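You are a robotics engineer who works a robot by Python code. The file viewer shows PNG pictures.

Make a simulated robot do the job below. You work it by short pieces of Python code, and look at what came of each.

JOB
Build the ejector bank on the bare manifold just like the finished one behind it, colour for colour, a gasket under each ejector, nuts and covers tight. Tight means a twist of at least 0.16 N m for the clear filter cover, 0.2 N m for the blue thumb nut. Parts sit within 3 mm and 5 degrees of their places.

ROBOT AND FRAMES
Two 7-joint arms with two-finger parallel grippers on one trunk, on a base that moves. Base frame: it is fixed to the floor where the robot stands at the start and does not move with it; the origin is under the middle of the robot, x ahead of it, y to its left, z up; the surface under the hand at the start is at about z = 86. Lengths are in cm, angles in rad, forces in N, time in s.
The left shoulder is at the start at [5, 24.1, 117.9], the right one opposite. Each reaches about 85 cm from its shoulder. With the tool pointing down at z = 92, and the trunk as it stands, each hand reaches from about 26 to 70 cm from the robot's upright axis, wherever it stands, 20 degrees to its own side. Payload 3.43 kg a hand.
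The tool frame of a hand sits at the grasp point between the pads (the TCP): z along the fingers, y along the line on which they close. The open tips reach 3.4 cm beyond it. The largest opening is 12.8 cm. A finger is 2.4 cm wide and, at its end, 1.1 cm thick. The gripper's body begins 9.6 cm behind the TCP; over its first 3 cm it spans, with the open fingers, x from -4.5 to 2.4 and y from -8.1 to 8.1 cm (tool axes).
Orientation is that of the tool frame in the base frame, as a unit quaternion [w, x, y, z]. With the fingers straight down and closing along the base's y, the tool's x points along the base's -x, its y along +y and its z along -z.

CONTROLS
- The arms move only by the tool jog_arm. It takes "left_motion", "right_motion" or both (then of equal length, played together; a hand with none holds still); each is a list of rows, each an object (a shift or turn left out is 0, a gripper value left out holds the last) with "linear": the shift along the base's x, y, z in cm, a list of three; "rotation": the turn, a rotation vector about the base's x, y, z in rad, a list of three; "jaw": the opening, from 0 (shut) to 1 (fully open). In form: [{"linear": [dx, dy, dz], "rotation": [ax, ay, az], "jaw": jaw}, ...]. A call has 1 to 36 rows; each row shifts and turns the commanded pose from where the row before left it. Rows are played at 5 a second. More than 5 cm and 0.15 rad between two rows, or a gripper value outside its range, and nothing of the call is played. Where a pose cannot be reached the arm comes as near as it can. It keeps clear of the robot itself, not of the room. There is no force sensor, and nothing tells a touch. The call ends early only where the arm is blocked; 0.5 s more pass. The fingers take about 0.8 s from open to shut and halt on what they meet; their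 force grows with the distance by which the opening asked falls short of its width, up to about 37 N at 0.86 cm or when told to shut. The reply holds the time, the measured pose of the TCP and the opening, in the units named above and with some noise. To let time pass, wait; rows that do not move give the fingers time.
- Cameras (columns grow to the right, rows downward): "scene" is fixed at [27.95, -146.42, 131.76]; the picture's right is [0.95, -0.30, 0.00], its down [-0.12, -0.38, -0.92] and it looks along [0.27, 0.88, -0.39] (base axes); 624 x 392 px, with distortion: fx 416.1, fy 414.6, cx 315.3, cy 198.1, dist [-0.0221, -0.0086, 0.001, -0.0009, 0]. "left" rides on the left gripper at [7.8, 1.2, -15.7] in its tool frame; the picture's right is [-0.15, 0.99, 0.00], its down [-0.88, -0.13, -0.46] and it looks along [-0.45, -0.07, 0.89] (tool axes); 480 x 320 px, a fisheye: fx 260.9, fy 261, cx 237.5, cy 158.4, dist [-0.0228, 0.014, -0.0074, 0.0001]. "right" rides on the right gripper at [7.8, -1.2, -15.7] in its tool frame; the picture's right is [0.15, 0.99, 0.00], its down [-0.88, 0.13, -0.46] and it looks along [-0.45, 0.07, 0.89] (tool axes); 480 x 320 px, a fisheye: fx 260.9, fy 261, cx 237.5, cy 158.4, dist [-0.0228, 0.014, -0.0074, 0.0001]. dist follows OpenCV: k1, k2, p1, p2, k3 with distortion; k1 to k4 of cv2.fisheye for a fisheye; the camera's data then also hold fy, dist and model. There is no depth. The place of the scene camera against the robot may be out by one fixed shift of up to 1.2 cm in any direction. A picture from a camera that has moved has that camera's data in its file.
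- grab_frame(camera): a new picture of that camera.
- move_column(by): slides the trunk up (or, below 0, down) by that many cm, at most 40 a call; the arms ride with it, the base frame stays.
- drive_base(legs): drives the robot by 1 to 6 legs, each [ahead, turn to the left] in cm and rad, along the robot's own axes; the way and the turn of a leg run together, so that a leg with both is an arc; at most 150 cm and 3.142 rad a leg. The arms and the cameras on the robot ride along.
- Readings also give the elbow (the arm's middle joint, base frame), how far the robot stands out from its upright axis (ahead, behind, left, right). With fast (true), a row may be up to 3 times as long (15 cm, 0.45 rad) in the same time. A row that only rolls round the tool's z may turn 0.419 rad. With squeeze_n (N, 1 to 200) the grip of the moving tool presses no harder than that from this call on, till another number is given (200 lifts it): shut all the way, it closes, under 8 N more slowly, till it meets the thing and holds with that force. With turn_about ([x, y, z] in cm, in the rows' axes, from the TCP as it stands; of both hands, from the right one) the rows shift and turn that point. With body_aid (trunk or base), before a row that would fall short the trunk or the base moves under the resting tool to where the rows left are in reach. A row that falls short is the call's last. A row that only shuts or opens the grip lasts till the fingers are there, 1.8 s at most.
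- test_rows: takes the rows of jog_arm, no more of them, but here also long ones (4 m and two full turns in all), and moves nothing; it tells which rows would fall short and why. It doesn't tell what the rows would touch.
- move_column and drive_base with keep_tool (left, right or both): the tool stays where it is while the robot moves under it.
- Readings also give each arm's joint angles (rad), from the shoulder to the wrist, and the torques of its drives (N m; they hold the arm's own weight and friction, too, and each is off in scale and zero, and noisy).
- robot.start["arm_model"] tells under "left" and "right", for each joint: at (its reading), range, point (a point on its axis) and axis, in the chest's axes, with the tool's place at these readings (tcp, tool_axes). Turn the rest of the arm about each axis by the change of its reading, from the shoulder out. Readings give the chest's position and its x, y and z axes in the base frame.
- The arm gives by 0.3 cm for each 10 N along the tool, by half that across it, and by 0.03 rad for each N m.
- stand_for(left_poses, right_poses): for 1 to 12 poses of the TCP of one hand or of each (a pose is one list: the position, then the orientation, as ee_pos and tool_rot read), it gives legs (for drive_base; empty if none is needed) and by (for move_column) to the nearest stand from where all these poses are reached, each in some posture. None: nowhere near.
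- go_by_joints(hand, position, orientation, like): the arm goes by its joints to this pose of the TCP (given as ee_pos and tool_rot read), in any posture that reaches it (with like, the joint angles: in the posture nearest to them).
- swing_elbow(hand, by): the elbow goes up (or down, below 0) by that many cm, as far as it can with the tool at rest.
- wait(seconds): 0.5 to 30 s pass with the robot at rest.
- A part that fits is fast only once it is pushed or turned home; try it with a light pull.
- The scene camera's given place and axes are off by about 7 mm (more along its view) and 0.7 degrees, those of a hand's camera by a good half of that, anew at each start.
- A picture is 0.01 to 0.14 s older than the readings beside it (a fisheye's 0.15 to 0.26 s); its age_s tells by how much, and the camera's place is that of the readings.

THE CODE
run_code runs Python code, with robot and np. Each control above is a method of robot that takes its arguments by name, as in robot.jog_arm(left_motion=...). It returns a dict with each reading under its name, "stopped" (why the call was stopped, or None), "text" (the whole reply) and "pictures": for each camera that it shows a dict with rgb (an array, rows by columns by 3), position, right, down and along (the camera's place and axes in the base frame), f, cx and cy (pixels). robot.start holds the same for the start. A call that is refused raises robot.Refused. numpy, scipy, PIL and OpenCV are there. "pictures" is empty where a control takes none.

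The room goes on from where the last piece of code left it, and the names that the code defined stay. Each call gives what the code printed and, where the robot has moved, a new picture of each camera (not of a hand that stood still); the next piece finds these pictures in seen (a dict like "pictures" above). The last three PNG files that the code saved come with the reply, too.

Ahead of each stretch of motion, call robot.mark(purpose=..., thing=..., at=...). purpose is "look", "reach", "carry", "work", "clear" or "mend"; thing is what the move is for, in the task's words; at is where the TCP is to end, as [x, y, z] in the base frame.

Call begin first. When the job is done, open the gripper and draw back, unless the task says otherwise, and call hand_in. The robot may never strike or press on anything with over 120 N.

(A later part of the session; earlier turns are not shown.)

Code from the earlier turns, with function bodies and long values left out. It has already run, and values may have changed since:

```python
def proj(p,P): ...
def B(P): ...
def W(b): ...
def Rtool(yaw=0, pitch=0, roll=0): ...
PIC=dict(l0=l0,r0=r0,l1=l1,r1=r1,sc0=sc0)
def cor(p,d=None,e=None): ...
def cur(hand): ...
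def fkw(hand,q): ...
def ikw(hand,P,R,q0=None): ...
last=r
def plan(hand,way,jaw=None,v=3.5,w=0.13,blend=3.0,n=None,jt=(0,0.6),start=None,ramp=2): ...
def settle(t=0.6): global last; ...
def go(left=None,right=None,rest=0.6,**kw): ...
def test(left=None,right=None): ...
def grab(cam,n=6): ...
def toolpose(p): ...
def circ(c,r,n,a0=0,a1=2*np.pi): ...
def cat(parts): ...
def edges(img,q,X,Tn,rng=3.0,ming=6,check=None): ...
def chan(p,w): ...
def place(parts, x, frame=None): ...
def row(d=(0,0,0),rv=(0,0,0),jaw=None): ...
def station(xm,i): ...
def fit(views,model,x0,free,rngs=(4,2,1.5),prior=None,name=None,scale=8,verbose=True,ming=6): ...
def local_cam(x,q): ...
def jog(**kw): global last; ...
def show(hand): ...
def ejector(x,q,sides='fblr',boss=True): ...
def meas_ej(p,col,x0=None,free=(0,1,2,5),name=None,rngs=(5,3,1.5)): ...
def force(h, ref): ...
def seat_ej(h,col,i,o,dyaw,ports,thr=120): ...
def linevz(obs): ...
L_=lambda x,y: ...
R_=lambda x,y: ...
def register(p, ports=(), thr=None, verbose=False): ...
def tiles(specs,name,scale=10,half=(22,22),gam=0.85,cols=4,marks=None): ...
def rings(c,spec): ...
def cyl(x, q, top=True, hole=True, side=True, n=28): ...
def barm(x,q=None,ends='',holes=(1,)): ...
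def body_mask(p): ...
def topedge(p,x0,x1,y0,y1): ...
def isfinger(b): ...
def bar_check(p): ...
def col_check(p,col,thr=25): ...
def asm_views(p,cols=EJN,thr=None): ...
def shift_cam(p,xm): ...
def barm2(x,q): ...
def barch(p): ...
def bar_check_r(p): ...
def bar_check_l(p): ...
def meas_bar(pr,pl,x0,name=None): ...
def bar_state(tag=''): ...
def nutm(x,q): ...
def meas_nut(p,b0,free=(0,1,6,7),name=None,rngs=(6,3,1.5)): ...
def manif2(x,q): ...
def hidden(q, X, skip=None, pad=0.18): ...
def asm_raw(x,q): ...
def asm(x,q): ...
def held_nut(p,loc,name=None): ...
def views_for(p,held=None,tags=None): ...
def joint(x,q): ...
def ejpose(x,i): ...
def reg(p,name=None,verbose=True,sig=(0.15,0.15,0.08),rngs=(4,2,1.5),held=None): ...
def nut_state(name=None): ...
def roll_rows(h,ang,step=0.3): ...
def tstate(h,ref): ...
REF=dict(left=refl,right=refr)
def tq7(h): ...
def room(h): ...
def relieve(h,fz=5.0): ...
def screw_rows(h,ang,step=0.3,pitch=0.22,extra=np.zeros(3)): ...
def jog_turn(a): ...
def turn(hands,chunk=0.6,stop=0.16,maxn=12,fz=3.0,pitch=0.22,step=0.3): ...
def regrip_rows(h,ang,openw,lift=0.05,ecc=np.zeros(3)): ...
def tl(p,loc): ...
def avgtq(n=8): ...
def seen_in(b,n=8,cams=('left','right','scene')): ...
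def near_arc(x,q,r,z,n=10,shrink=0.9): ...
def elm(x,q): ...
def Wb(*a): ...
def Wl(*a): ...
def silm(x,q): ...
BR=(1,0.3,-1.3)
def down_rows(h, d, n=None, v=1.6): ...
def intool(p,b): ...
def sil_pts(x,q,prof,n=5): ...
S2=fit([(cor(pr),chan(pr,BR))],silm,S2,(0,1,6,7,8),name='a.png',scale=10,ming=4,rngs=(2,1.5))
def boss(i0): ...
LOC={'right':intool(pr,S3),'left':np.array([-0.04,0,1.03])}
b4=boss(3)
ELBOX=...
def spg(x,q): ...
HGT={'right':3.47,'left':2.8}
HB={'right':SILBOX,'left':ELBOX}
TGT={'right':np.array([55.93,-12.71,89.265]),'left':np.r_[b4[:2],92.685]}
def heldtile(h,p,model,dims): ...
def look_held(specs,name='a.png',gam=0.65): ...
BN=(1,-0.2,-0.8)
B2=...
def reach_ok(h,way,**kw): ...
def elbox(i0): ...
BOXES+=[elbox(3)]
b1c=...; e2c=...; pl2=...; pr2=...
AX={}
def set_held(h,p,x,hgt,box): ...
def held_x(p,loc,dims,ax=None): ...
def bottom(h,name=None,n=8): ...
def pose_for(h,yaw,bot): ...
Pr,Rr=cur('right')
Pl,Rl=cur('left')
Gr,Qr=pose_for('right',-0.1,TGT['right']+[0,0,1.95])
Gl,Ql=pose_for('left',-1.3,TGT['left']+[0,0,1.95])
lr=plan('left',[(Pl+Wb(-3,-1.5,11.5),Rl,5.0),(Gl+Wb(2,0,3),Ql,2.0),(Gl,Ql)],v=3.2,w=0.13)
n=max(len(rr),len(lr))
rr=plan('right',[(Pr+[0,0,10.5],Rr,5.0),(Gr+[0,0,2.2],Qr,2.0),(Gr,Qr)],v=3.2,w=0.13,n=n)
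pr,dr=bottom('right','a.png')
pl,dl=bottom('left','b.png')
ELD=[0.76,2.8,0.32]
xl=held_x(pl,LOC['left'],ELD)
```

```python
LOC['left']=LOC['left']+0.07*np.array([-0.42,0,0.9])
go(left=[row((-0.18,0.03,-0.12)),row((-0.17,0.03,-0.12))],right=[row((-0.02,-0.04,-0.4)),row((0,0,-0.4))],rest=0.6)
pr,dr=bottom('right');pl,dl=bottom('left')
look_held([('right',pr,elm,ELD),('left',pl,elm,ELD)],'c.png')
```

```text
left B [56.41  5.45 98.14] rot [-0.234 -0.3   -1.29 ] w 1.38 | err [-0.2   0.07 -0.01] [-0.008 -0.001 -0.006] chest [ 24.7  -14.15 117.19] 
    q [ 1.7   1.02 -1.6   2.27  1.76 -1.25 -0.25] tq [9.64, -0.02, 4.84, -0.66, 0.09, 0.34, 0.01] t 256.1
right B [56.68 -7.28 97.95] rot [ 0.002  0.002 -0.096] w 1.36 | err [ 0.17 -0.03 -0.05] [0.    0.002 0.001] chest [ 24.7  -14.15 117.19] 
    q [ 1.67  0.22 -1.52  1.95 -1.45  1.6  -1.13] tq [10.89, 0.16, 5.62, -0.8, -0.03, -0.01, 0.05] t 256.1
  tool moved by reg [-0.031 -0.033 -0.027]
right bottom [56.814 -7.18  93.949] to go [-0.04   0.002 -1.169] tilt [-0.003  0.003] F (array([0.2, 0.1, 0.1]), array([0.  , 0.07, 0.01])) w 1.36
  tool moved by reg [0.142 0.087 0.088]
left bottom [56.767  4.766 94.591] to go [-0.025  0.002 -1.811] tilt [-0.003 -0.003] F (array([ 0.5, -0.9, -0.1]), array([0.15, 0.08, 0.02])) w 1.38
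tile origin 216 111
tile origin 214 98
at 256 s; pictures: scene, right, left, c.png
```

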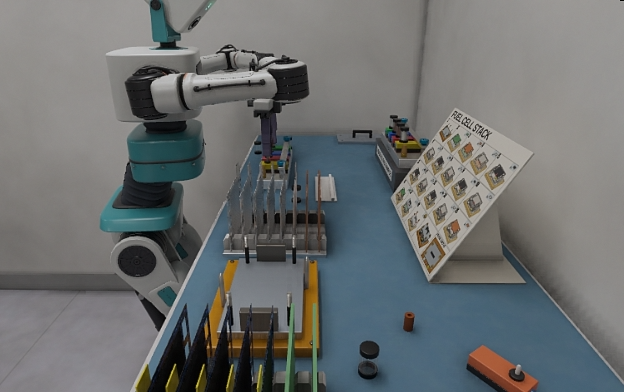

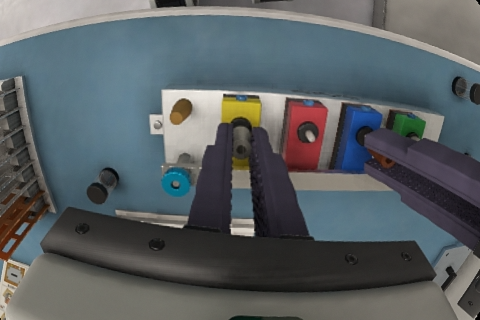

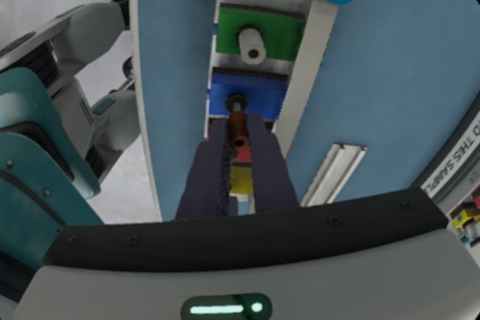

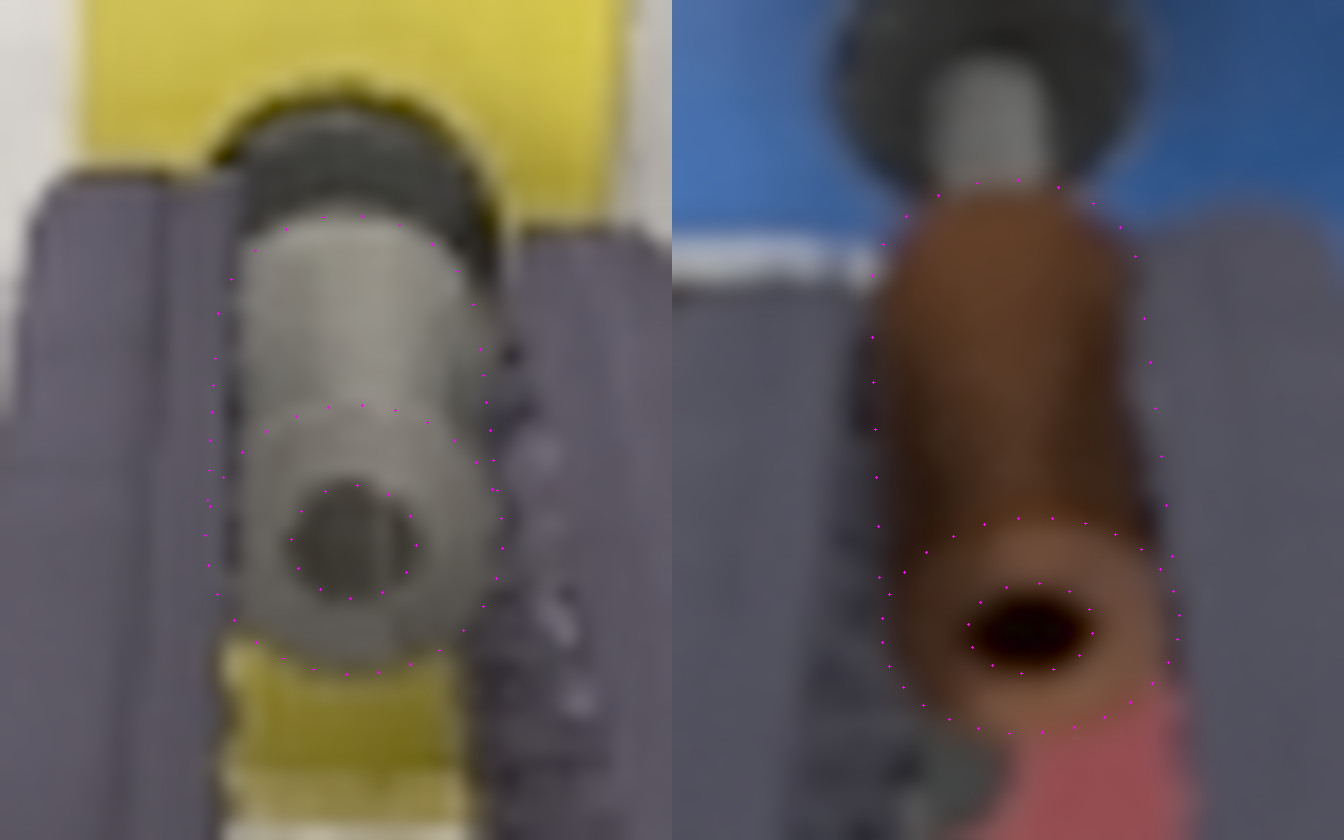

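```python
go(left=[row((-0.02,0,-0.45)),row((0,0,-0.45))],right=[row((-0.03,0,-0.45)),row((0,0,-0.45))],rest=0.5)
pr,dr=bottom('right');pl,dl=bottom('left')
if force('left',REF['left'])[0][2]<4 and force('right',REF['right'])[0][2]<4 and np.abs(dl[:2]).max()<0.15:
    robot.mark(purpose='work',thing='press filter elements home',at=[float(a) for a in Gr-[0,0,1.95]])
    go(left=down_rows('left',[dl[0]*0.5,dl[1]*0.5,dl[2]-0.55],3),right=down_rows('right',[dr[0]*0.5,dr[1]*0.5,dr[2]-0.6],3),rest=0.5)
    pr,dr=bottom('right');pl,dl=bottom('left')
look_held([('right',pr,elm,ELD),('left',pl,elm,ELD)],'c.png')
```

```text
left B [56.3   5.64 97.33] rot [-0.234 -0.3   -1.29 ] w 1.38 | err [-0.29  0.26  0.08] [-0.008 -0.001 -0.006] chest [ 24.71 -14.15 117.19] 
    q [ 1.68  1.02 -1.61  2.27  1.74 -1.24 -0.25] tq [9.44, -0.53, 4.65, -0.47, 0.16, 0.24, 0.02] t 257.4
right B [56.62 -7.29 96.98] rot [ 0.001  0.004 -0.096] w 1.36 | err [ 0.14 -0.04 -0.12] [0.    0.004 0.001] chest [ 24.71 -14.15 117.19] 
    q [ 1.66  0.22 -1.54  1.95 -1.48  1.59 -1.12] tq [11.12, 0.53, 5.67, -0.72, -0.01, -0.02, 0.04] t 257.4
  tool moved by reg [ 0.029 -0.004  0.024]
right bottom [56.738 -7.188 93.044] to go [ 0.037  0.011 -0.264] tilt [-0.005  0.001] F (array([ 0.2,  0.6, -0.3]), array([-0.12,  0.04, -0.  ])) w 1.36
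  tool moved by reg [ 0.202 -0.041  0.096]
left bottom [56.681  4.842 93.743] to go [ 0.062 -0.074 -0.963] tilt [-0.002 -0.004] F (array([ 0.7, -0.2,  0.3]), array([-0.01,  0.04,  0.01])) w 1.38
left B [56.37  5.36 96.48] rot [-0.233 -0.308 -1.288] w 1.38 | err [-0.26  0.02  0.74] [-0.012 -0.007 -0.003] chest [ 24.52 -14.25 117.21] 
    q [ 1.65  1.03 -1.62  2.27  1.71 -1.21 -0.26] tq [5.45, -0.16, 0.46, -0.42, -0.47, -0.65, 0.04] t 258.8
right B [56.55 -7.27 96.63] rot [ 0.003 -0.004 -0.097] w 1.36 | err [ 0.05 -0.02  0.39] [ 0.001 -0.004 -0.001] chest [ 24.52 -14.25 117.21] 
    q [ 1.65  0.22 -1.54  1.96 -1.49  1.58 -1.12] tq [7.16, -1.12, 2.1, 0.3, 0.52, -0.49, 0.05] t 258.8
  tool moved by reg [ 0.028 -0.011  0.046]
right bottom [56.756 -7.178 92.781] to go [ 0.019  0.001 -0.001] tilt [0.004 0.005] F (array([ 3.3, -0.9, 12.4]), array([-0.04,  0.11,  0.01])) w 1.36
  tool moved by reg [ 0.14   0.088 -0.002]
left bottom [56.721  4.772 92.774] to go [ 0.021 -0.004  0.006] tilt [ 0.003 -0.008] F (array([-0.1, -0.1, 15. ]), array([ 0.05,  0.28, -0.09])) w 1.38
tile origin 216 110
tile origin 214 98
at 259 s; pictures: scene, right, left, c.png
```

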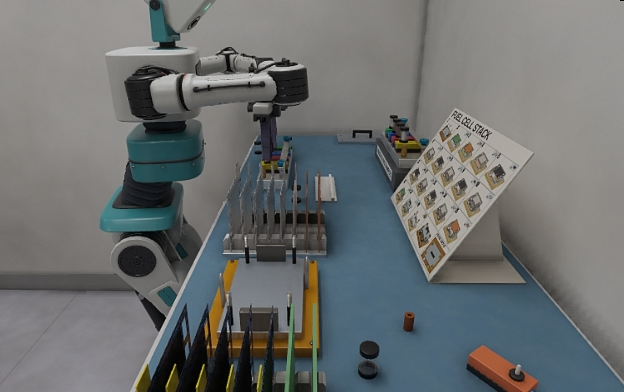

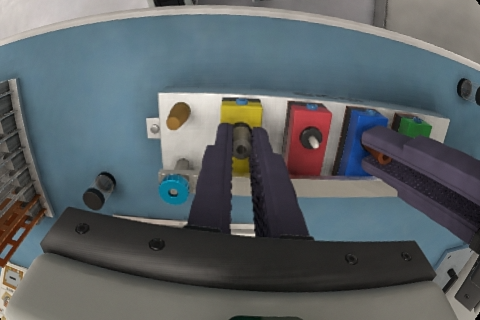

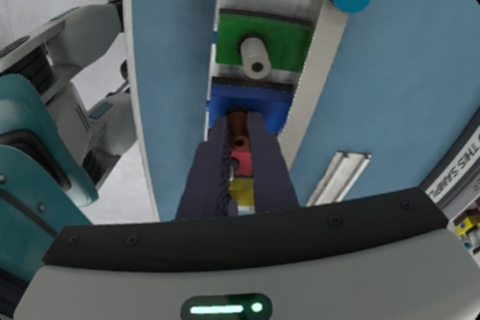

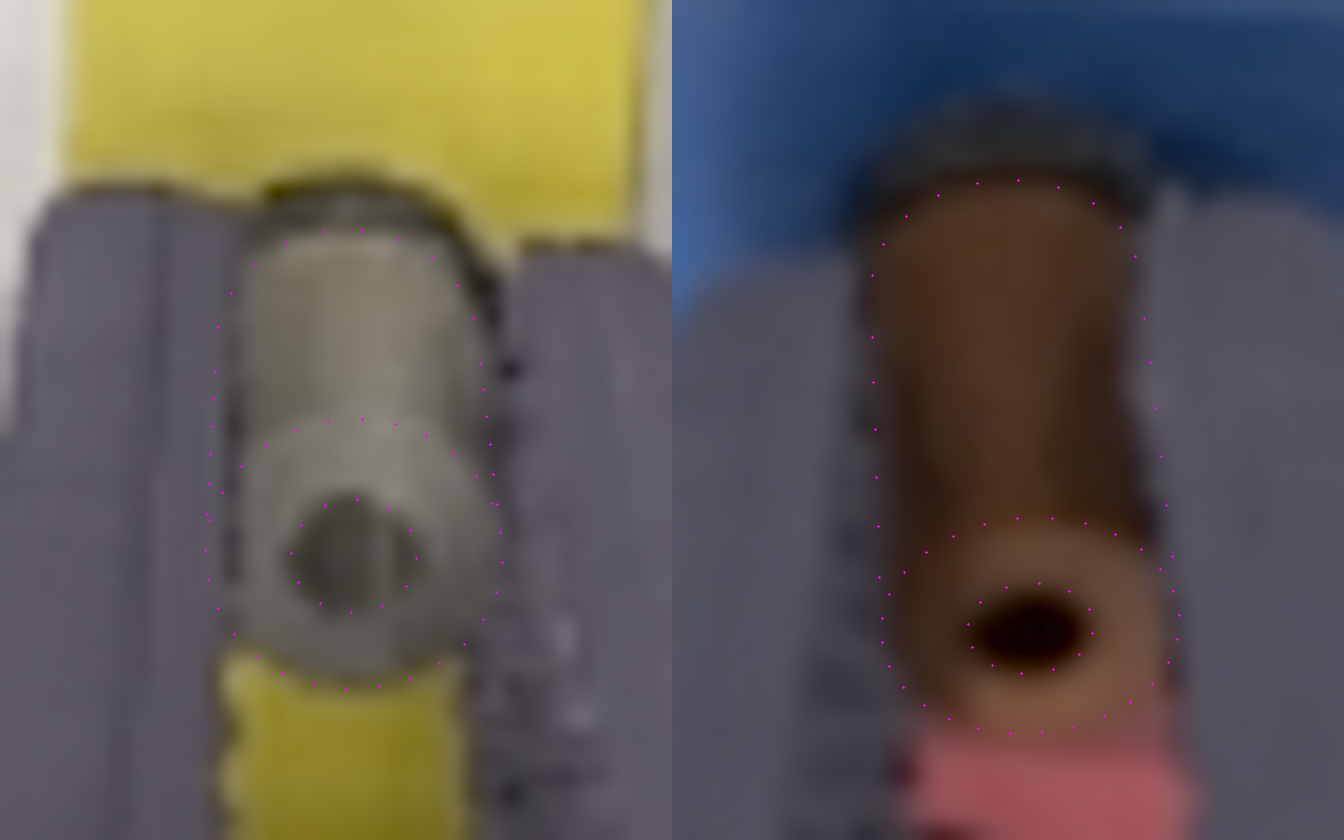

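```python
PIC['r45']=pr;PIC['l32']=pl
for k,p in PIC.items():
    if 'f32' not in p: p['f32']=p['rgb'].astype(np.float32)
b=np.array([66.1,-23.8,88.4]);ks=seen_in(b,12)
tiles([(PIC[k],W(b)) for k in ks],'a.png',scale=6,half=(30,30),gam=0.6)
b=np.array([61.2,30.1,88.4]);ks=seen_in(b,8)
tiles([(PIC[k],W(b)) for k in ks],'b.png',scale=5,half=(36,36),gam=0.6)
b=np.array([49.7,23.2,88.4]);ks=seen_in(b,8)
tiles([(PIC[k],W(b)) for k in ks],'c.png',scale=5,half=(36,36),gam=0.6)
```

```text
[(18.0, 'r6'), (19.2, 'r25'), (20.6, 'r12'), (21.0, 'r26'), (22.4, 'r16'), (22.7, 'r5'), (24.8, 'r30'), (24.8, 'r32'), (26.1, 'r29'), (26.2, 'r24'), (27.1, 'l6'), (30.3, 'r8')]
tile origin 201 0
tile origin 346 0
tile origin 133 0
tile origin 331 0
tile origin 73 0
tile origin 203 0
tile origin 139 0
tile origin 129 0
tile origin 154 0
tile origin 304 0
tile origin 11 42
tile origin 51 144
[(20.6, 'l15'), (21.0, 'l23'), (21.0, 'l24'), (23.7, 'l22'), (24.1, 'l11'), (27.7, 'l2'), (29.6, 'l8'), (30.6, 'l10')]
tile origin 357 20
tile origin 248 142
tile origin 248 140
tile origin 240 123
tile origin 391 67
tile origin 294 0
tile origin 389 86
tile origin 382 85
[(18.3, 'l23'), (18.3, 'l24'), (21.4, 'l22'), (25.3, 'l10'), (26.7, 'l26'), (26.7, 'l27'), (27.0, 'l21'), (28.6, 'l25')]
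tile origin 130 8
tile origin 131 7
tile origin 138 7
tile origin 326 0
tile origin 320 0
tile origin 320 0
tile origin 82 12
tile origin 312 0
at 259 s; pictures: a.png, b.png, c.png
```

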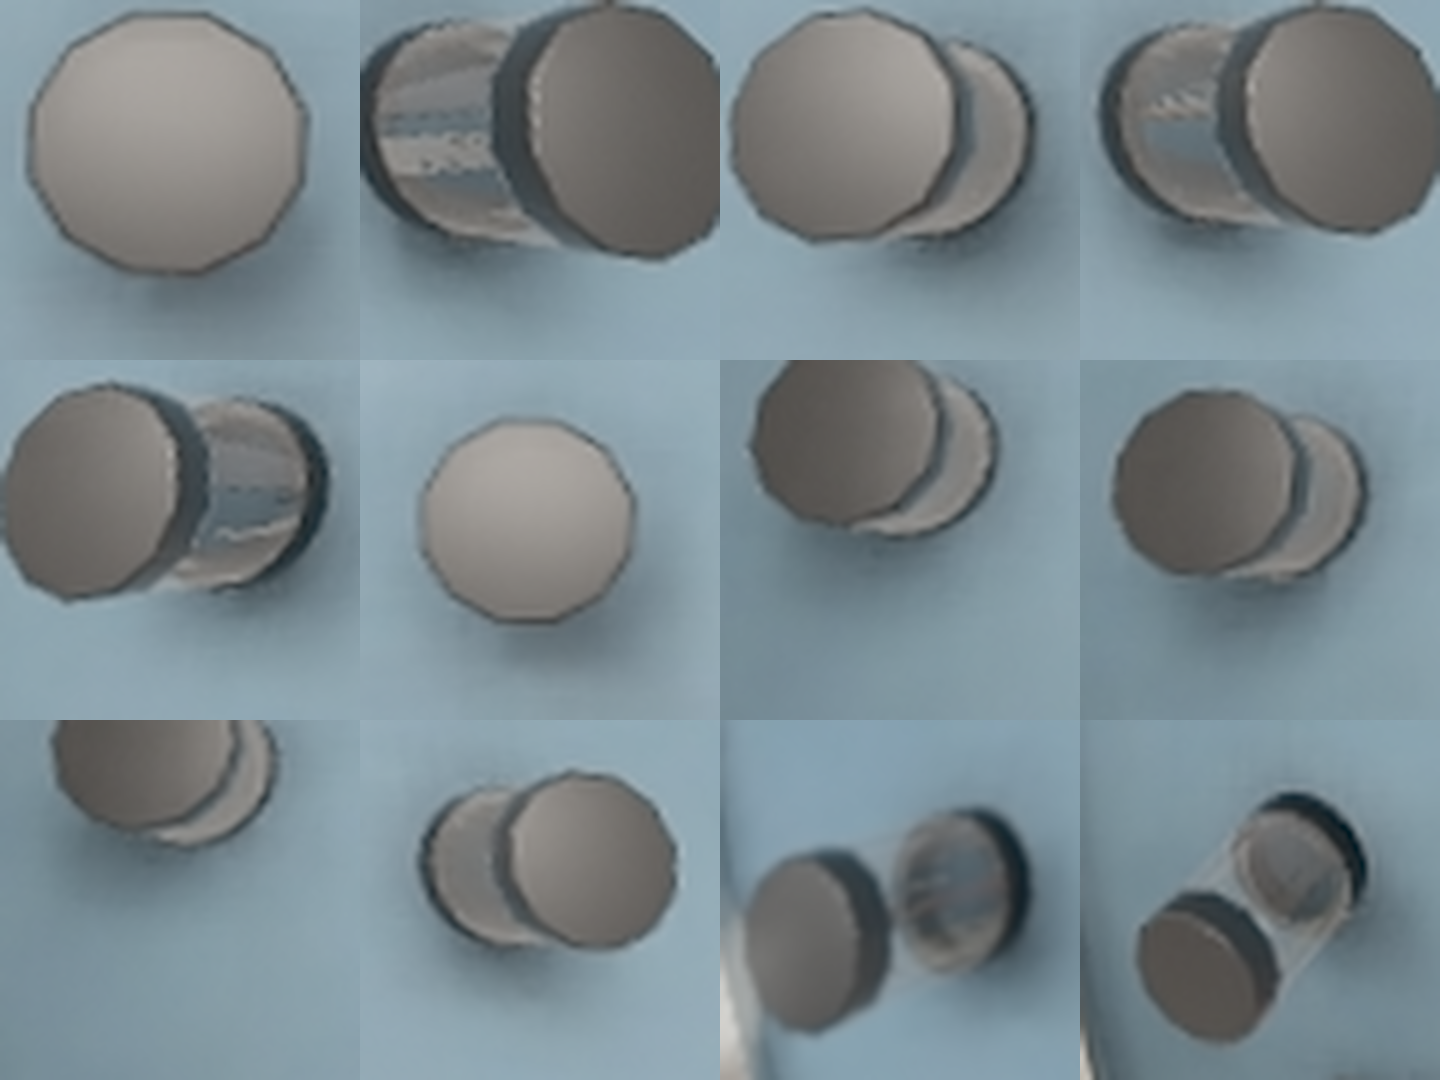

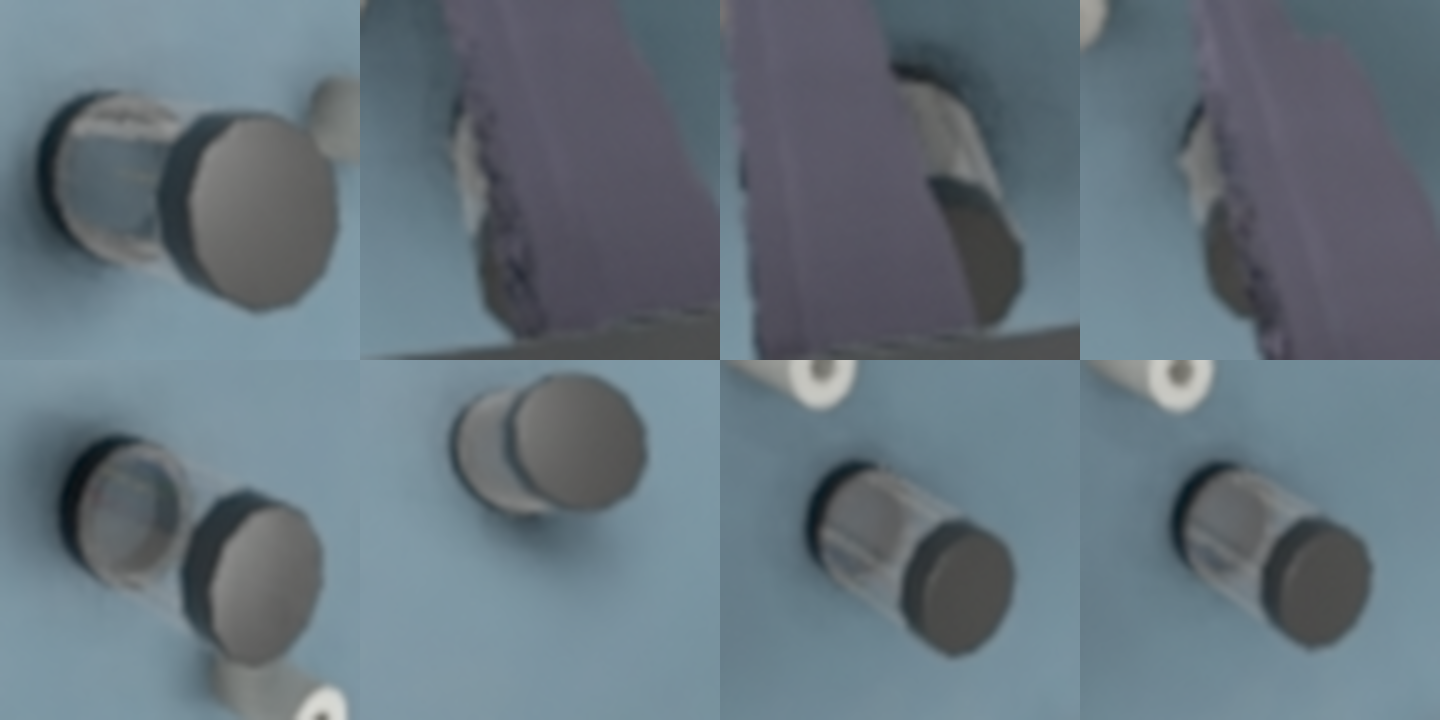

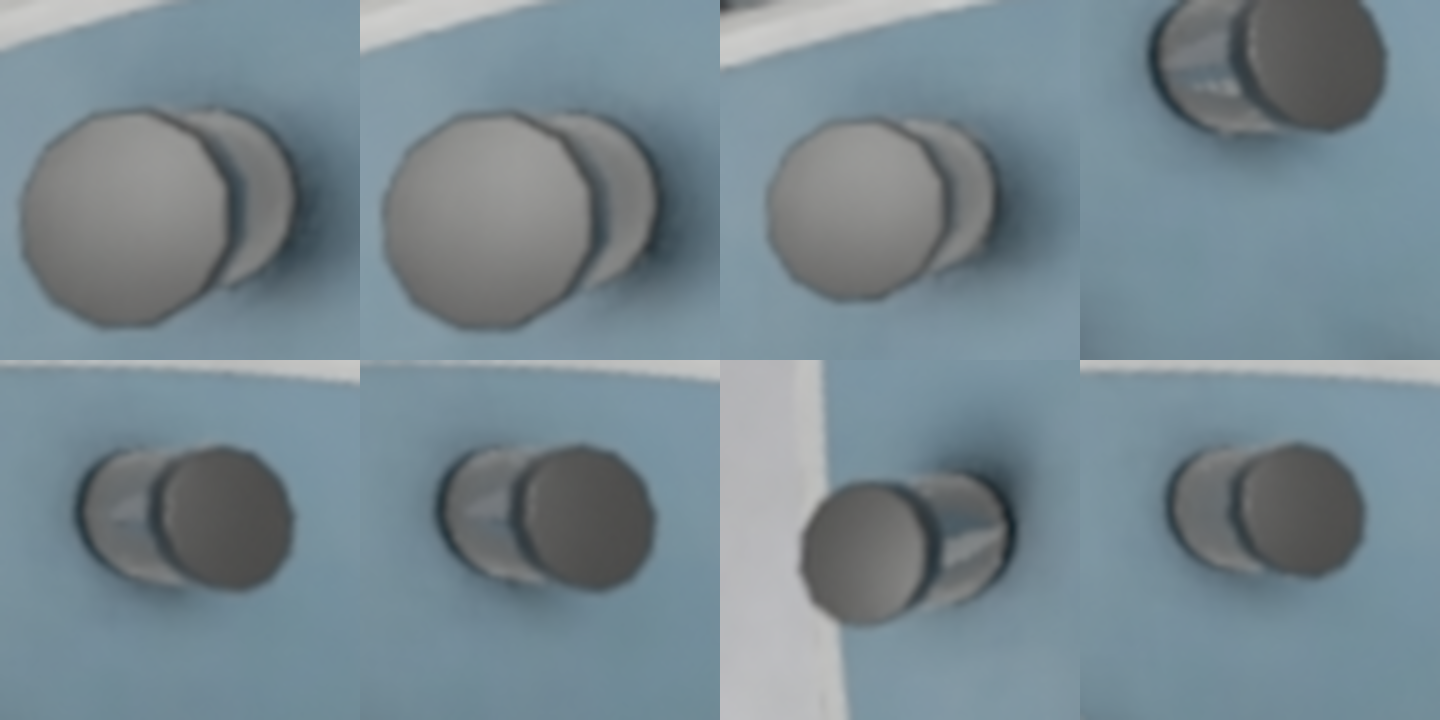

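```python
def gon(r,z,ph,n,a0,a1):
    a=np.linspace(a0,a1,n);k=np.pi/6;m=np.round((a-ph)/k)*k+ph;rr=r/np.cos(a-m)     # r: half the width over the flats; ph: direction of a flat
    return np.stack([rr*np.cos(a),rr*np.sin(a),z+0*a],1),np.stack([-np.sin(m),np.cos(m),0*a],1)
def covm(x,q):
    rc,rr_,h,ph=x[6:10];c=local_cam(x,q);a=np.arctan2(c[1],c[0]);parts=[gon(rc,-0.06,ph,36,a+1.45,a+2*np.pi-1.45)]
    if q.get('foot',True): parts.append(circ((0,0,-h),rr_,16,a-1.15,a+1.15))
    return place(cat(parts),x)
CV=(0.6,0,-1)
def cfit(ks,x0,free,name=None,scale=5,rngs=(5,3,1.5),nofoot=()):
    vs=[(dict(cor(PIC[k]),foot=k not in nofoot),chan(PIC[k],CV)) for k in ks];best=None
    x=fit(vs,covm,x0,[f for f in free if f!=9],rngs=rngs,verbose=False,ming=4)
    if 9 in free:
        sc=[]
        for ph in np.arange(0,np.pi/6,np.pi/72):
            y=x.copy();y[9]=ph;r=[]
            for q,im in vs:
                X,Tn=covm(y,q);k,e,n=edges(im,q,X[:36],Tn[:36],2.5,4)
                if len(k)>8:
                    d=((proj(q,X[:36][k])-e)*n).sum(1);uvk=proj(q,X[:36][k]);A=np.c_[n,np.ones(len(k))];d=d-A@np.linalg.lstsq(A,d,rcond=None)[0];r+=list(np.minimum(d*d,0.3))
            sc.append((np.mean(r),ph))
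        x[9]=min(sc)[1];print('flats',round(x[9],2),'score',np.round([s[0] for s in sc],3))
    return fit(vs,covm,x,free,rngs=(2,1.5),name=name,scale=scale,ming=4)
CB=cfit(['r6','r12','r26','r16','r32','r24','r8'],[66.1,-23.8,90.5,0,0,0,1.33,1.3,4.25,0],(0,1,2,6,7,8,9),'a.png',3,nofoot=('r6',))
CD=cfit(['l15','l11','l2','l8','l10'],[61.2,30.1,90.5,0,0,0,1.33,1.3,4.25,0],(0,1,2,6,7,8,9),'b.png',4)
CA=cfit(['l23','l22','l26','l21','l25'],[49.7,23.2,90.5,0,0,0,1.33,1.3,4.25,0],(0,1,2,6,7,8,9),'c.png',4)
```

```text
flats 0.13 score [0.048 0.028 0.013 0.011 0.022 0.04  0.062 0.078 0.088 0.091 0.082 0.069]
fit n [24, 43, 43, 48, 45, 52, 52] med 0.22 x [ 66.263 -23.909  90.852   0.      0.      0.      1.347   1.411   4.48    0.116]
flats 0.04 score [0.024 0.02  0.02  0.028 0.04  0.052 0.062 0.068 0.069 0.059 0.048 0.033]
fit n [40, 45, 44, 52, 52] med 0.33 x [61.357 30.175 91.003  0.     0.     0.     1.229  1.504  4.44   0.055]
flats 0.35 score [0.063 0.073 0.078 0.074 0.064 0.046 0.027 0.013 0.008 0.015 0.03  0.046]
fit n [50, 50, 52, 52, 52] med 0.18 x [50.006 23.044 90.828  0.     0.     0.     1.354  1.428  4.289  0.338]
at 259 s; pictures: a.png, b.png, c.png
```

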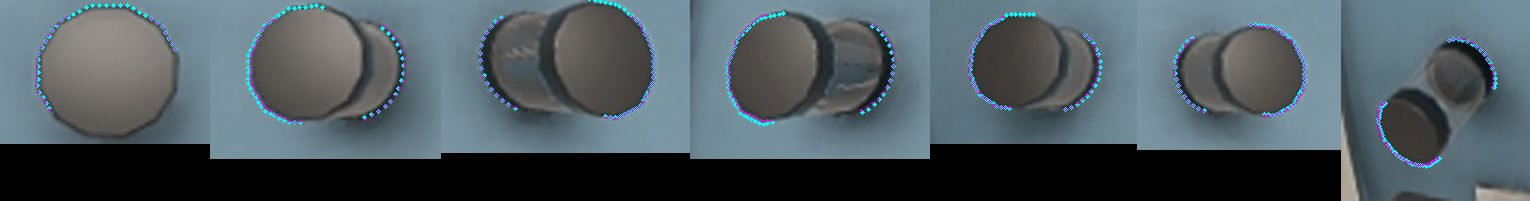

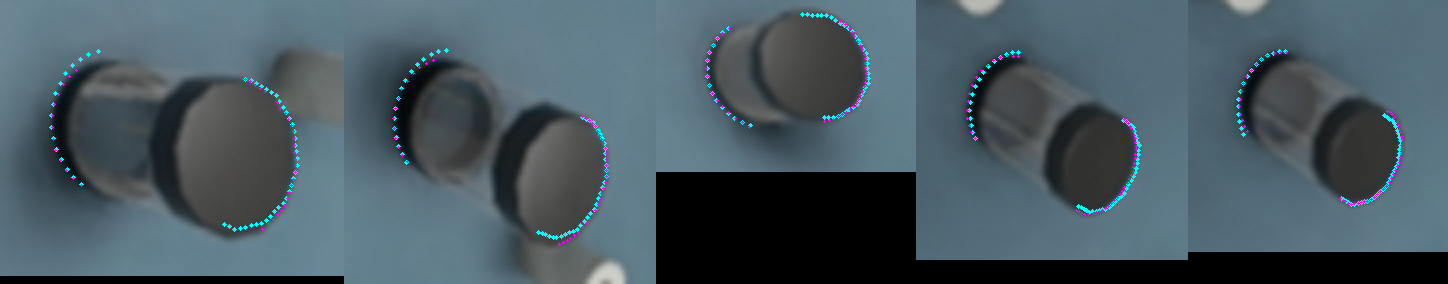

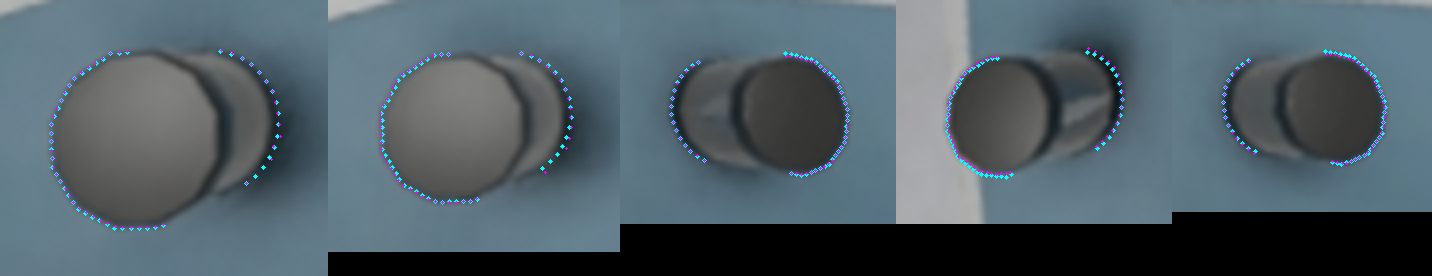

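```python
BOXES+=[elbox(0),elbox(2)]
robot.mark(purpose='clear',thing='white and brown filter elements',at=[float(a) for a in cur('right')[0]+[0,0,4.5]])
jog(left_motion=[row((0,0,0.6)),row(jaw=3.2)],right_motion=[row((0,0,0.5)),row(jaw=3.4)])
show('left');show('right')
Pr,Rr=cur('right');Pl,Rl=cur('left')
RB2=Rtool(-0.65,0.38);GB2=Wb(B2[0],B2[1],88.15)-2.1*RB2[:,2]
rr=plan('right',[(Pr+[0,0,4.5],Rr,1.5),(Wb(79,-27,102),Rtool(-0.35,0.1),7.0),(GB2+Wb(-2.5,5,9),RB2,5.0),(GB2+[0,0,3.3],RB2)],v=4.0,w=0.13)
lr=plan('left',[(Pl+[0,0,5],Rl,1.5),(Wb(CA[0],CA[1],100.5),Rtool(0.338),3.0),(Wb(CA[0],CA[1],94.7),Rtool(0.338))],v=3.5,w=0.13,jaw=4.6,jt=(0.4,),n=len(rr))
if test(lr,rr):
    robot.mark(purpose='reach',thing='brown filter element (right hand), clear filter cover (left hand)',at=[float(a) for a in GB2])
    go(left=lr,right=rr,rest=0.7)
    pr=grab('right');pl=grab('left');PIC['r46']=pr;PIC['l33']=pl
    b2=fit([(cor(pr),chan(pr,BN))],elm,[*B2[:2],89.07,0,0,0,0.76,2.8,0.31],(0,1),name='a.png',scale=10,ming=3,rngs=(6,3,1.5))
    ca=cfit(['l33'],[*CA[:2],90.85,0,0,0,1.35,1.41,4.5,0.338],(0,1,9),'b.png',8)
    print(B(toolpose(pr)[0]),B(toolpose(pl)[0]))
```

```text
left B [56.41  5.41 96.61] rot [-0.227 -0.303 -1.287] w 3.2 | err [-0.22  0.07  0.27] [-0.005 -0.006 -0.002] chest [ 24.7  -14.21 117.85] 
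    q [ 1.65  1.02 -1.62  2.28  1.69 -1.21 -0.25] tq [9.72, -0.59, 4.89, -0.25, 0.02, 0.38, 0.01] t 259.8
right B [56.74 -7.12 96.58] rot [ 0.003  0.005 -0.096] w 3.36 | err [ 0.23  0.13 -0.16] [0.002 0.004 0.001] chest [ 24.7  -14.21 117.85] 
    q [ 1.64  0.22 -1.56  1.96 -1.5   1.57 -1.12] tq [10.83, 0.71, 5.78, -0.63, 0.0, 0.02, 0.02] t 259.8
24 every row is in reach
left B [49.96 22.92 94.5 ] rot [-0.008 -0.001  0.333] w 4.6 | err [-0.27 -0.05  0.07] [-0.002 -0.007 -0.008] chest [ 24.76 -14.25 118.28] 
    q [ 1.69  1.43 -1.7   2.33  1.58 -1.54  1.05] tq [6.71, -0.25, 4.5, -0.1, -0.01, -0.01, 0.01] t 265.7
right B [ 85.73 -76.78  93.56] rot [-0.124 -0.367 -0.643] w 3.36 | err [ 0.1   0.01 -0.  ] [0.003 0.003 0.001] chest [ 24.76 -14.25 118.28] 
    q [ 1.48  1.29 -1.55  0.92 -1.74  1.17 -2.63] tq [8.77, 1.56, 4.7, -0.22, -0.26, -0.33, 0.06] t 265.7
fit n [60] med 0.10 x [ 86.278 -77.157  89.07    0.      0.      0.      0.76    2.8     0.31 ]
flats 0.35 score [0.077 0.086 0.082 0.072 0.059 0.041 0.024 0.011 0.009 0.019 0.035 0.058]
fit n [52] med 0.16 x [49.991 23.012 90.85   0.     0.     0.     1.35   1.41   4.5    0.327]
[ 85.881 -76.76   93.666] [49.991 23.019 94.524]
at 266 s; pictures: scene, right, left, a.png, b.png
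```

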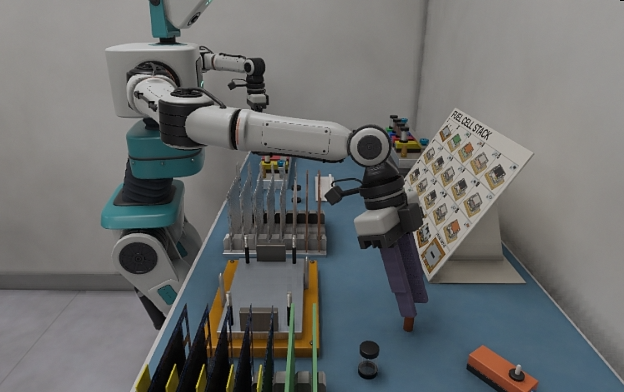

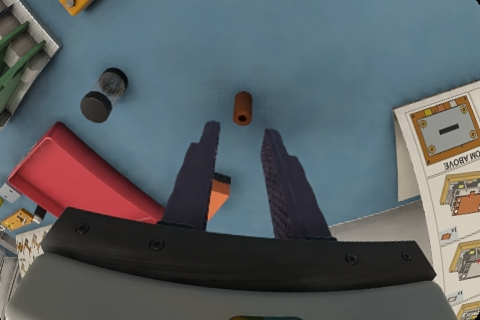

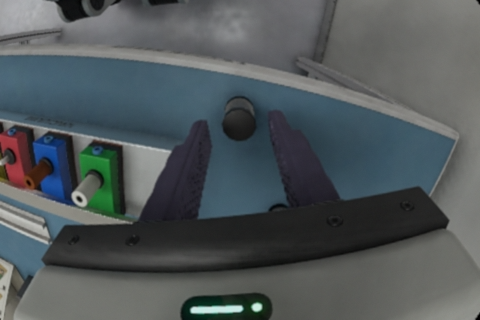

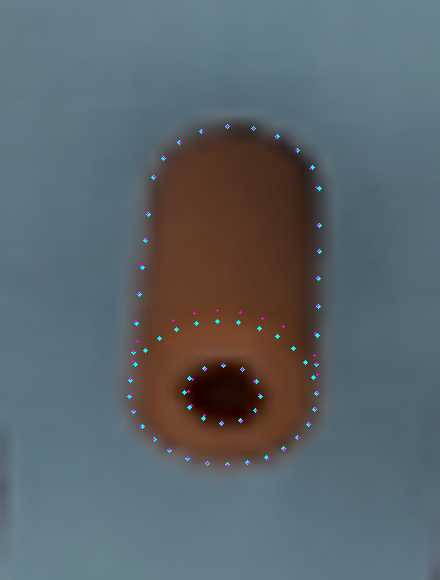

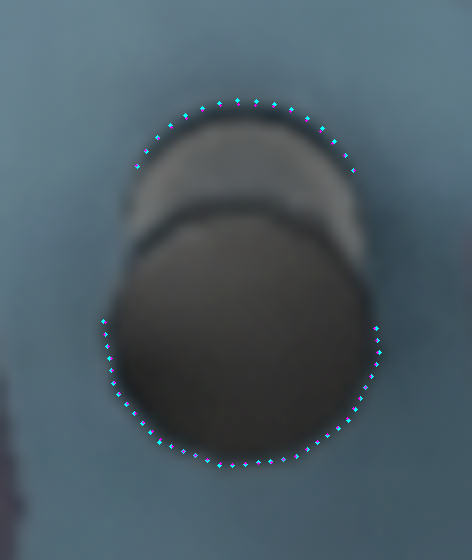

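```python
GB2=Wb(b2[0],b2[1],88.15)-2.1*RB2[:,2]
dr=B(GB2)-B(toolpose(pr)[0]);dl=np.array([ca[0],ca[1],91.75])-B(toolpose(pl)[0]);print(dr,dl)
go(left=down_rows('left',dl,4),right=down_rows('right',dr,4),rest=0.6)
pr=grab('right');pl=grab('left');PIC['r47']=pr;PIC['l34']=pl
b2b=fit([(cor(pr),chan(pr,BN))],elm,b2,(0,1),ming=3);print(intool(pr,b2b),B(toolpose(pr)[0]))
cab=cfit(['l34'],ca,(0,1));print(intool(pl,cab),B(toolpose(pl)[0]))
if abs(intool(pr,b2b)[1])<0.3 and abs(intool(pl,cab)[1])<0.3:
    jog(left_motion=[row(jaw=0)],right_motion=[row(jaw=0)],squeeze_n=20);settle(0.5);show('left');show('right')
    pr2=grab('right');pl2=grab('left');PIC['r48']=pr2;PIC['l35']=pl2
    b2c=fit([(cor(pr2),chan(pr2,BN))],elm,b2b,(0,1),ming=2,name='a.png',scale=10,rngs=(2,1.5));print(intool(pr2,b2c),B(toolpose(pr2)[0]))
    cac=cfit(['l35'],cab,(0,1),'b.png',8,rngs=(2,));print(intool(pl2,cac),B(toolpose(pl2)[0]))
CC=cfit(['r46','r47','r28'],[78.3,-85.7,90.85,0,0,0,1.35,1.41,4.5,0],(0,1,2,9),'c.png',5,rngs=(8,5,3,1.5))
```

```text
[-0.224  0.074 -3.565] [-0.001 -0.006 -2.774]
left B [50.16 23.2  91.77] rot [-0.008 -0.001  0.333] w 4.6 | err [-0.07  0.22  0.11] [-0.002 -0.007 -0.008] chest [ 24.76 -14.25 118.28] 
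    q [ 1.62  1.42 -1.74  2.32  1.5  -1.47  1.05] tq [6.84, 0.37, 4.32, 0.32, 0.0, -0.03, 0.04] t 267.4
right B [ 85.42 -76.83  89.84] rot [-0.124 -0.367 -0.643] w 3.36 | err [ 0.01 -0.11 -0.16] [0.003 0.003 0.001] chest [ 24.76 -14.25 118.28] 
    q [ 1.39  1.28 -1.56  0.91 -1.7   1.08 -2.62] tq [8.88, 2.91, 4.64, -0.66, -0.24, -0.33, 0.04] t 267.4
fit n [62] med 0.20 x [ 86.15  -77.119  89.07    0.      0.      0.      0.76    2.8     0.31 ]
[-0.334  0.12   0.952] [ 85.551 -76.809  89.829]
fit n [52] med 0.10 x [50.045 23.129 90.85   0.     0.     0.     1.35   1.41   4.5    0.327]
[0.048 0.032 0.955] [50.101 23.123 91.805]
left B [50.15 23.18 91.78] rot [-0.006 -0.001  0.337] w 2.65 | err [-0.08  0.21  0.12] [ 0.    -0.007 -0.004] chest [ 24.76 -14.25 118.28] 
    q [ 1.62  1.42 -1.74  2.32  1.5  -1.48  1.06] tq [6.37, 0.19, 4.44, 0.33, -0.01, 0.0, 0.0] t 269.5
right B [ 85.42 -76.84  89.86] rot [-0.124 -0.367 -0.643] w 1.46 | err [ 0.01 -0.12 -0.14] [0.003 0.003 0.001] chest [ 24.76 -14.25 118.28] 
    q [ 1.39  1.28 -1.56  0.91 -1.7   1.08 -2.62] tq [8.7, 2.81, 4.57, -0.67, -0.24, -0.35, 0.04] t 269.5
fit n [58] med 0.33 x [ 86.112 -77.236  89.07    0.      0.      0.      0.76    2.8     0.31 ]
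[-0.355  0.011  0.983] [ 85.554 -76.82   89.85 ]
fit n [51] med 0.17 x [50.079 23.13  90.85   0.     0.     0.     1.35   1.41   4.5    0.327]
[0.073 0.013 0.934] [50.151 23.144 91.784]
flats 0.39 score [0.038 0.05  0.062 0.063 0.059 0.054 0.043 0.03  0.022 0.019 0.023 0.03 ]
fit n [52, 52, 0] med 0.27 x [ 78.374 -86.484  90.856   0.      0.      0.      1.35    1.41    4.5     0.393]
at 270 s; pictures: scene, right, left, a.png, b.png, c.png
```

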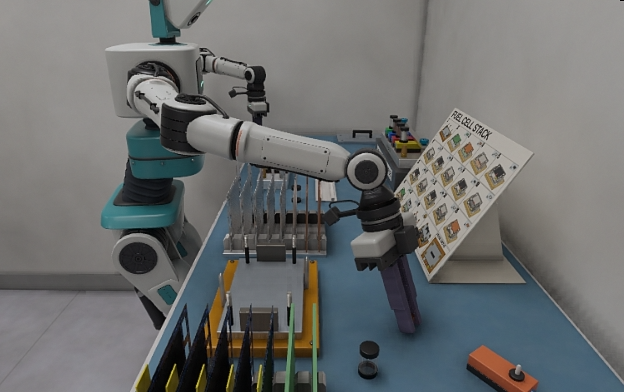

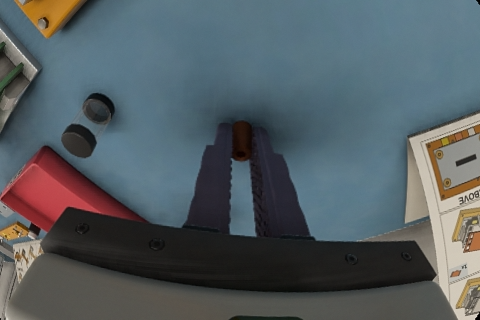

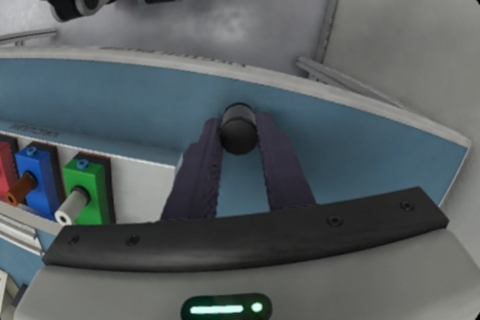

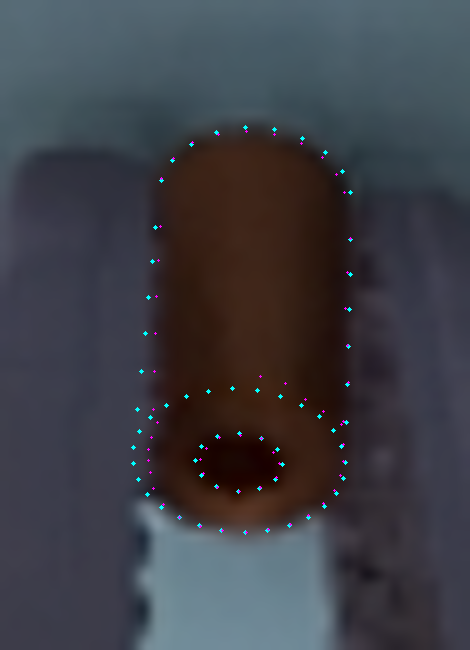

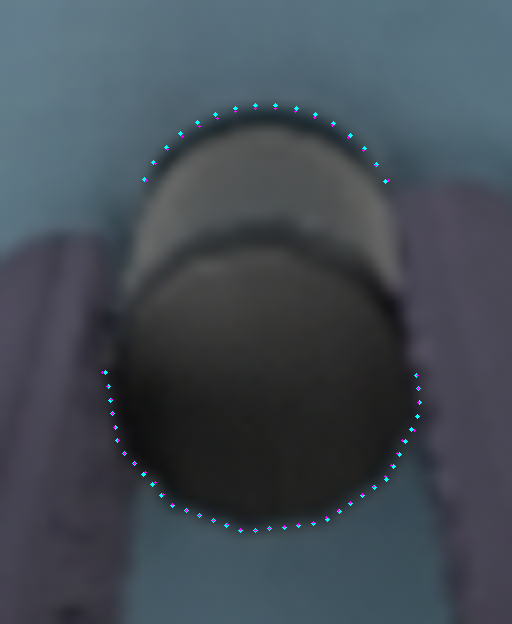

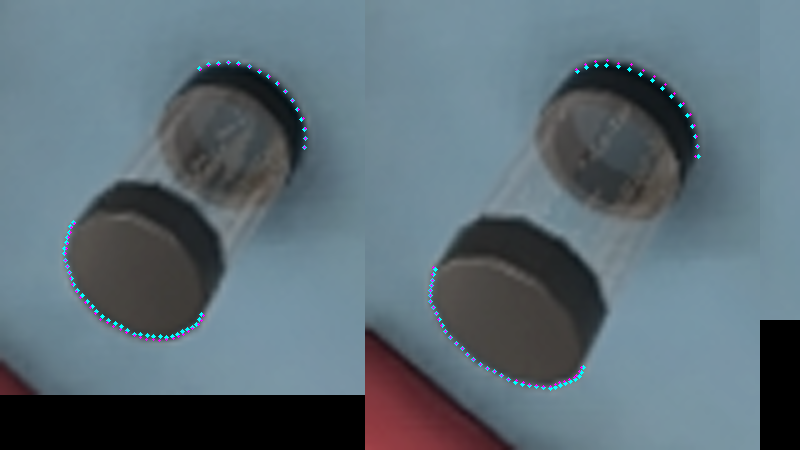

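```python
COVBOX=([-1.5,-1.5,0.7],[1.5,1.5,5.7])
set_held('right',pr2,b2c,2.8,([-1.2,-0.9,0.6],[1.5,0.9,4.1]));set_held('left',pl2,cac,4.55,COVBOX)
AX['left']=np.array([0,0,1.0])
TGT['right']=np.r_[boss(1)[:2],92.78];TGT['left']=np.r_[boss(3)[:2],92.78]
Pr,Rr=cur('right');Pl,Rl=cur('left')
for yaw in(1.5,1.65):
    Gl,Ql=pose_for('left',yaw,TGT['left']+[0,0,3.3]);print(yaw,ikw('left',Gl,Ql,[1.8,0.9,-1.7,2.1,1.7,-1.5,2.6]))
Gl,Ql=pose_for('left',1.7,TGT['left']+[0,0,3.3])
Gr,Qr=pose_for('right',1.25,TGT['right']+[0,0,1.95]);print(B(Gr),B(Gl))
rr=plan('right',[(Pr+Wb(-2,3,9),Rr,4.0),(Wb(79,-29,102),Rtool(0.3,0.38),8.0),(Gr+Wb(1,-1,3.2),Qr,2.5),(Gr,Qr)],v=4.0,w=0.13)
lr=plan('left',[(Pl+[0,0,12],Rl,3.0),(Gl+[0,0,2],Ql,1.5),(Gl,Ql)],v=3.0,w=0.13,n=len(rr))
test(lr,rr)
q=ikw('right',Gr,Qr,[1.6,0.2,-1.6,2.1,-1.55,1.2,-2.2]);print(q);print(B(fkw('right',q[0])[2]).round(1))
```

```text
right [-0.355  0.     0.983] [0.373 0.    0.928]
left [0.073 0.    0.934] [-0.001  0.     1.   ]
1.5 (array([ 1.865,  0.887, -1.658,  2.159,  1.803, -1.586,  2.58 ]), np.float64(2.875594861239687e-08))
1.65 (array([ 1.873,  0.887, -1.667,  2.159,  1.806, -1.581,  2.729]), np.float64(4.937407245035089e-08))
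[56.571 -1.803 98.31 ] [ 56.807  10.942 101.564]
25 every row is in reach
(array([ 1.713,  0.279, -1.624,  2.118, -1.74 ,  1.219, -2.314]), np.float64(1.6876687333387083e-07))
[[ 32.9 -30.7 118.3]
 [ 34.1 -37.  118.3]
 [ 43.3 -37.9 119.5]
 [ 64.9 -38.  122.5]
 [ 62.5 -28.5 121.9]
 [ 53.8 -10.2 120.2]
 [ 54.4  -8.2 115.1]]
at 270 s; pictures: scene
```

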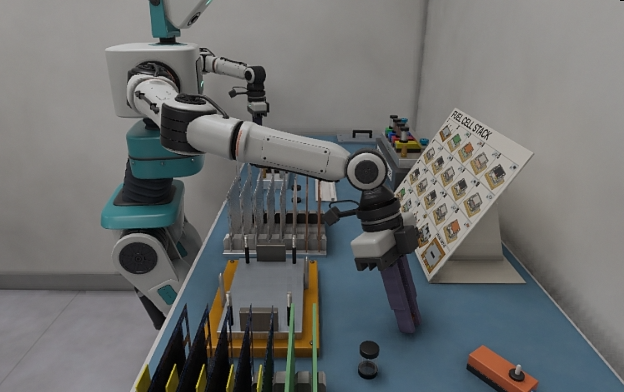

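```python
robot.mark(purpose='carry',thing='brown filter element to the red ejector, clear filter cover to the green ejector',at=[float(a) for a in Gr-[0,0,1.95]])
go(left=lr,right=rr,rest=0.8)
REF['left']=np.array(last['left_joint torques']);REF['right']=np.array(last['right_joint torques'])
pr,dr=bottom('right','a.png');pl,dl=bottom('left','b.png');PIC['r49']=pr;PIC['l36']=pl
def covd(p):
    Pt,Rt=toolpose(p);y=B(Rt[:,1]);return [1.35,1.4,4.55,np.arctan2(y[1],y[0])]
look_held([('right',pr,elm,ELD),('left',pl,covm,covd(pl))],'c.png',gam=0.55)
```

```text
left B [ 56.75  10.77 101.59] rot [-0.004 -0.001  1.704] w 2.65 | err [-0.13  0.04  0.15] [ 0.004 -0.005 -0.001] chest [ 24.68 -14.32 117.99] 
    q [ 1.91  0.88 -1.7   2.16  1.82 -1.56  2.78] tq [10.35, -1.02, 4.84, -1.59, 0.01, 0.03, 0.02] t 275.9
right B [56.46 -1.91 98.18] rot [ 0.243 -0.33   1.235] w 1.46 | err [-0.1  -0.23 -0.27] [-0.     0.004  0.003] chest [ 24.68 -14.32 117.99] 
    q [ 1.63  0.28 -1.55  2.12 -1.78  1.3  -2.33] tq [10.51, 0.34, 5.67, -0.5, -0.34, -0.29, 0.04] t 275.9
  tool moved by reg [ 0.186 -0.025  0.063]
right bottom [56.844 -1.12  94.705] to go [-0.053 -0.023 -1.925] tilt [0.    0.003] F (array([0., 0., 0.]), array([0., 0., 0.])) w 1.46
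  tool moved by reg [-0.007 -0.103 -0.01 ]
left bottom [56.804 10.606 96.098] to go [ 0.012  0.264 -3.318] tilt [ 0.001 -0.003] F (array([0., 0., 0.]), array([0., 0., 0.])) w 2.65
tile origin 217 108
tile origin 214 100
at 276 s; pictures: scene, right, left, a.png, b.png, c.png
```

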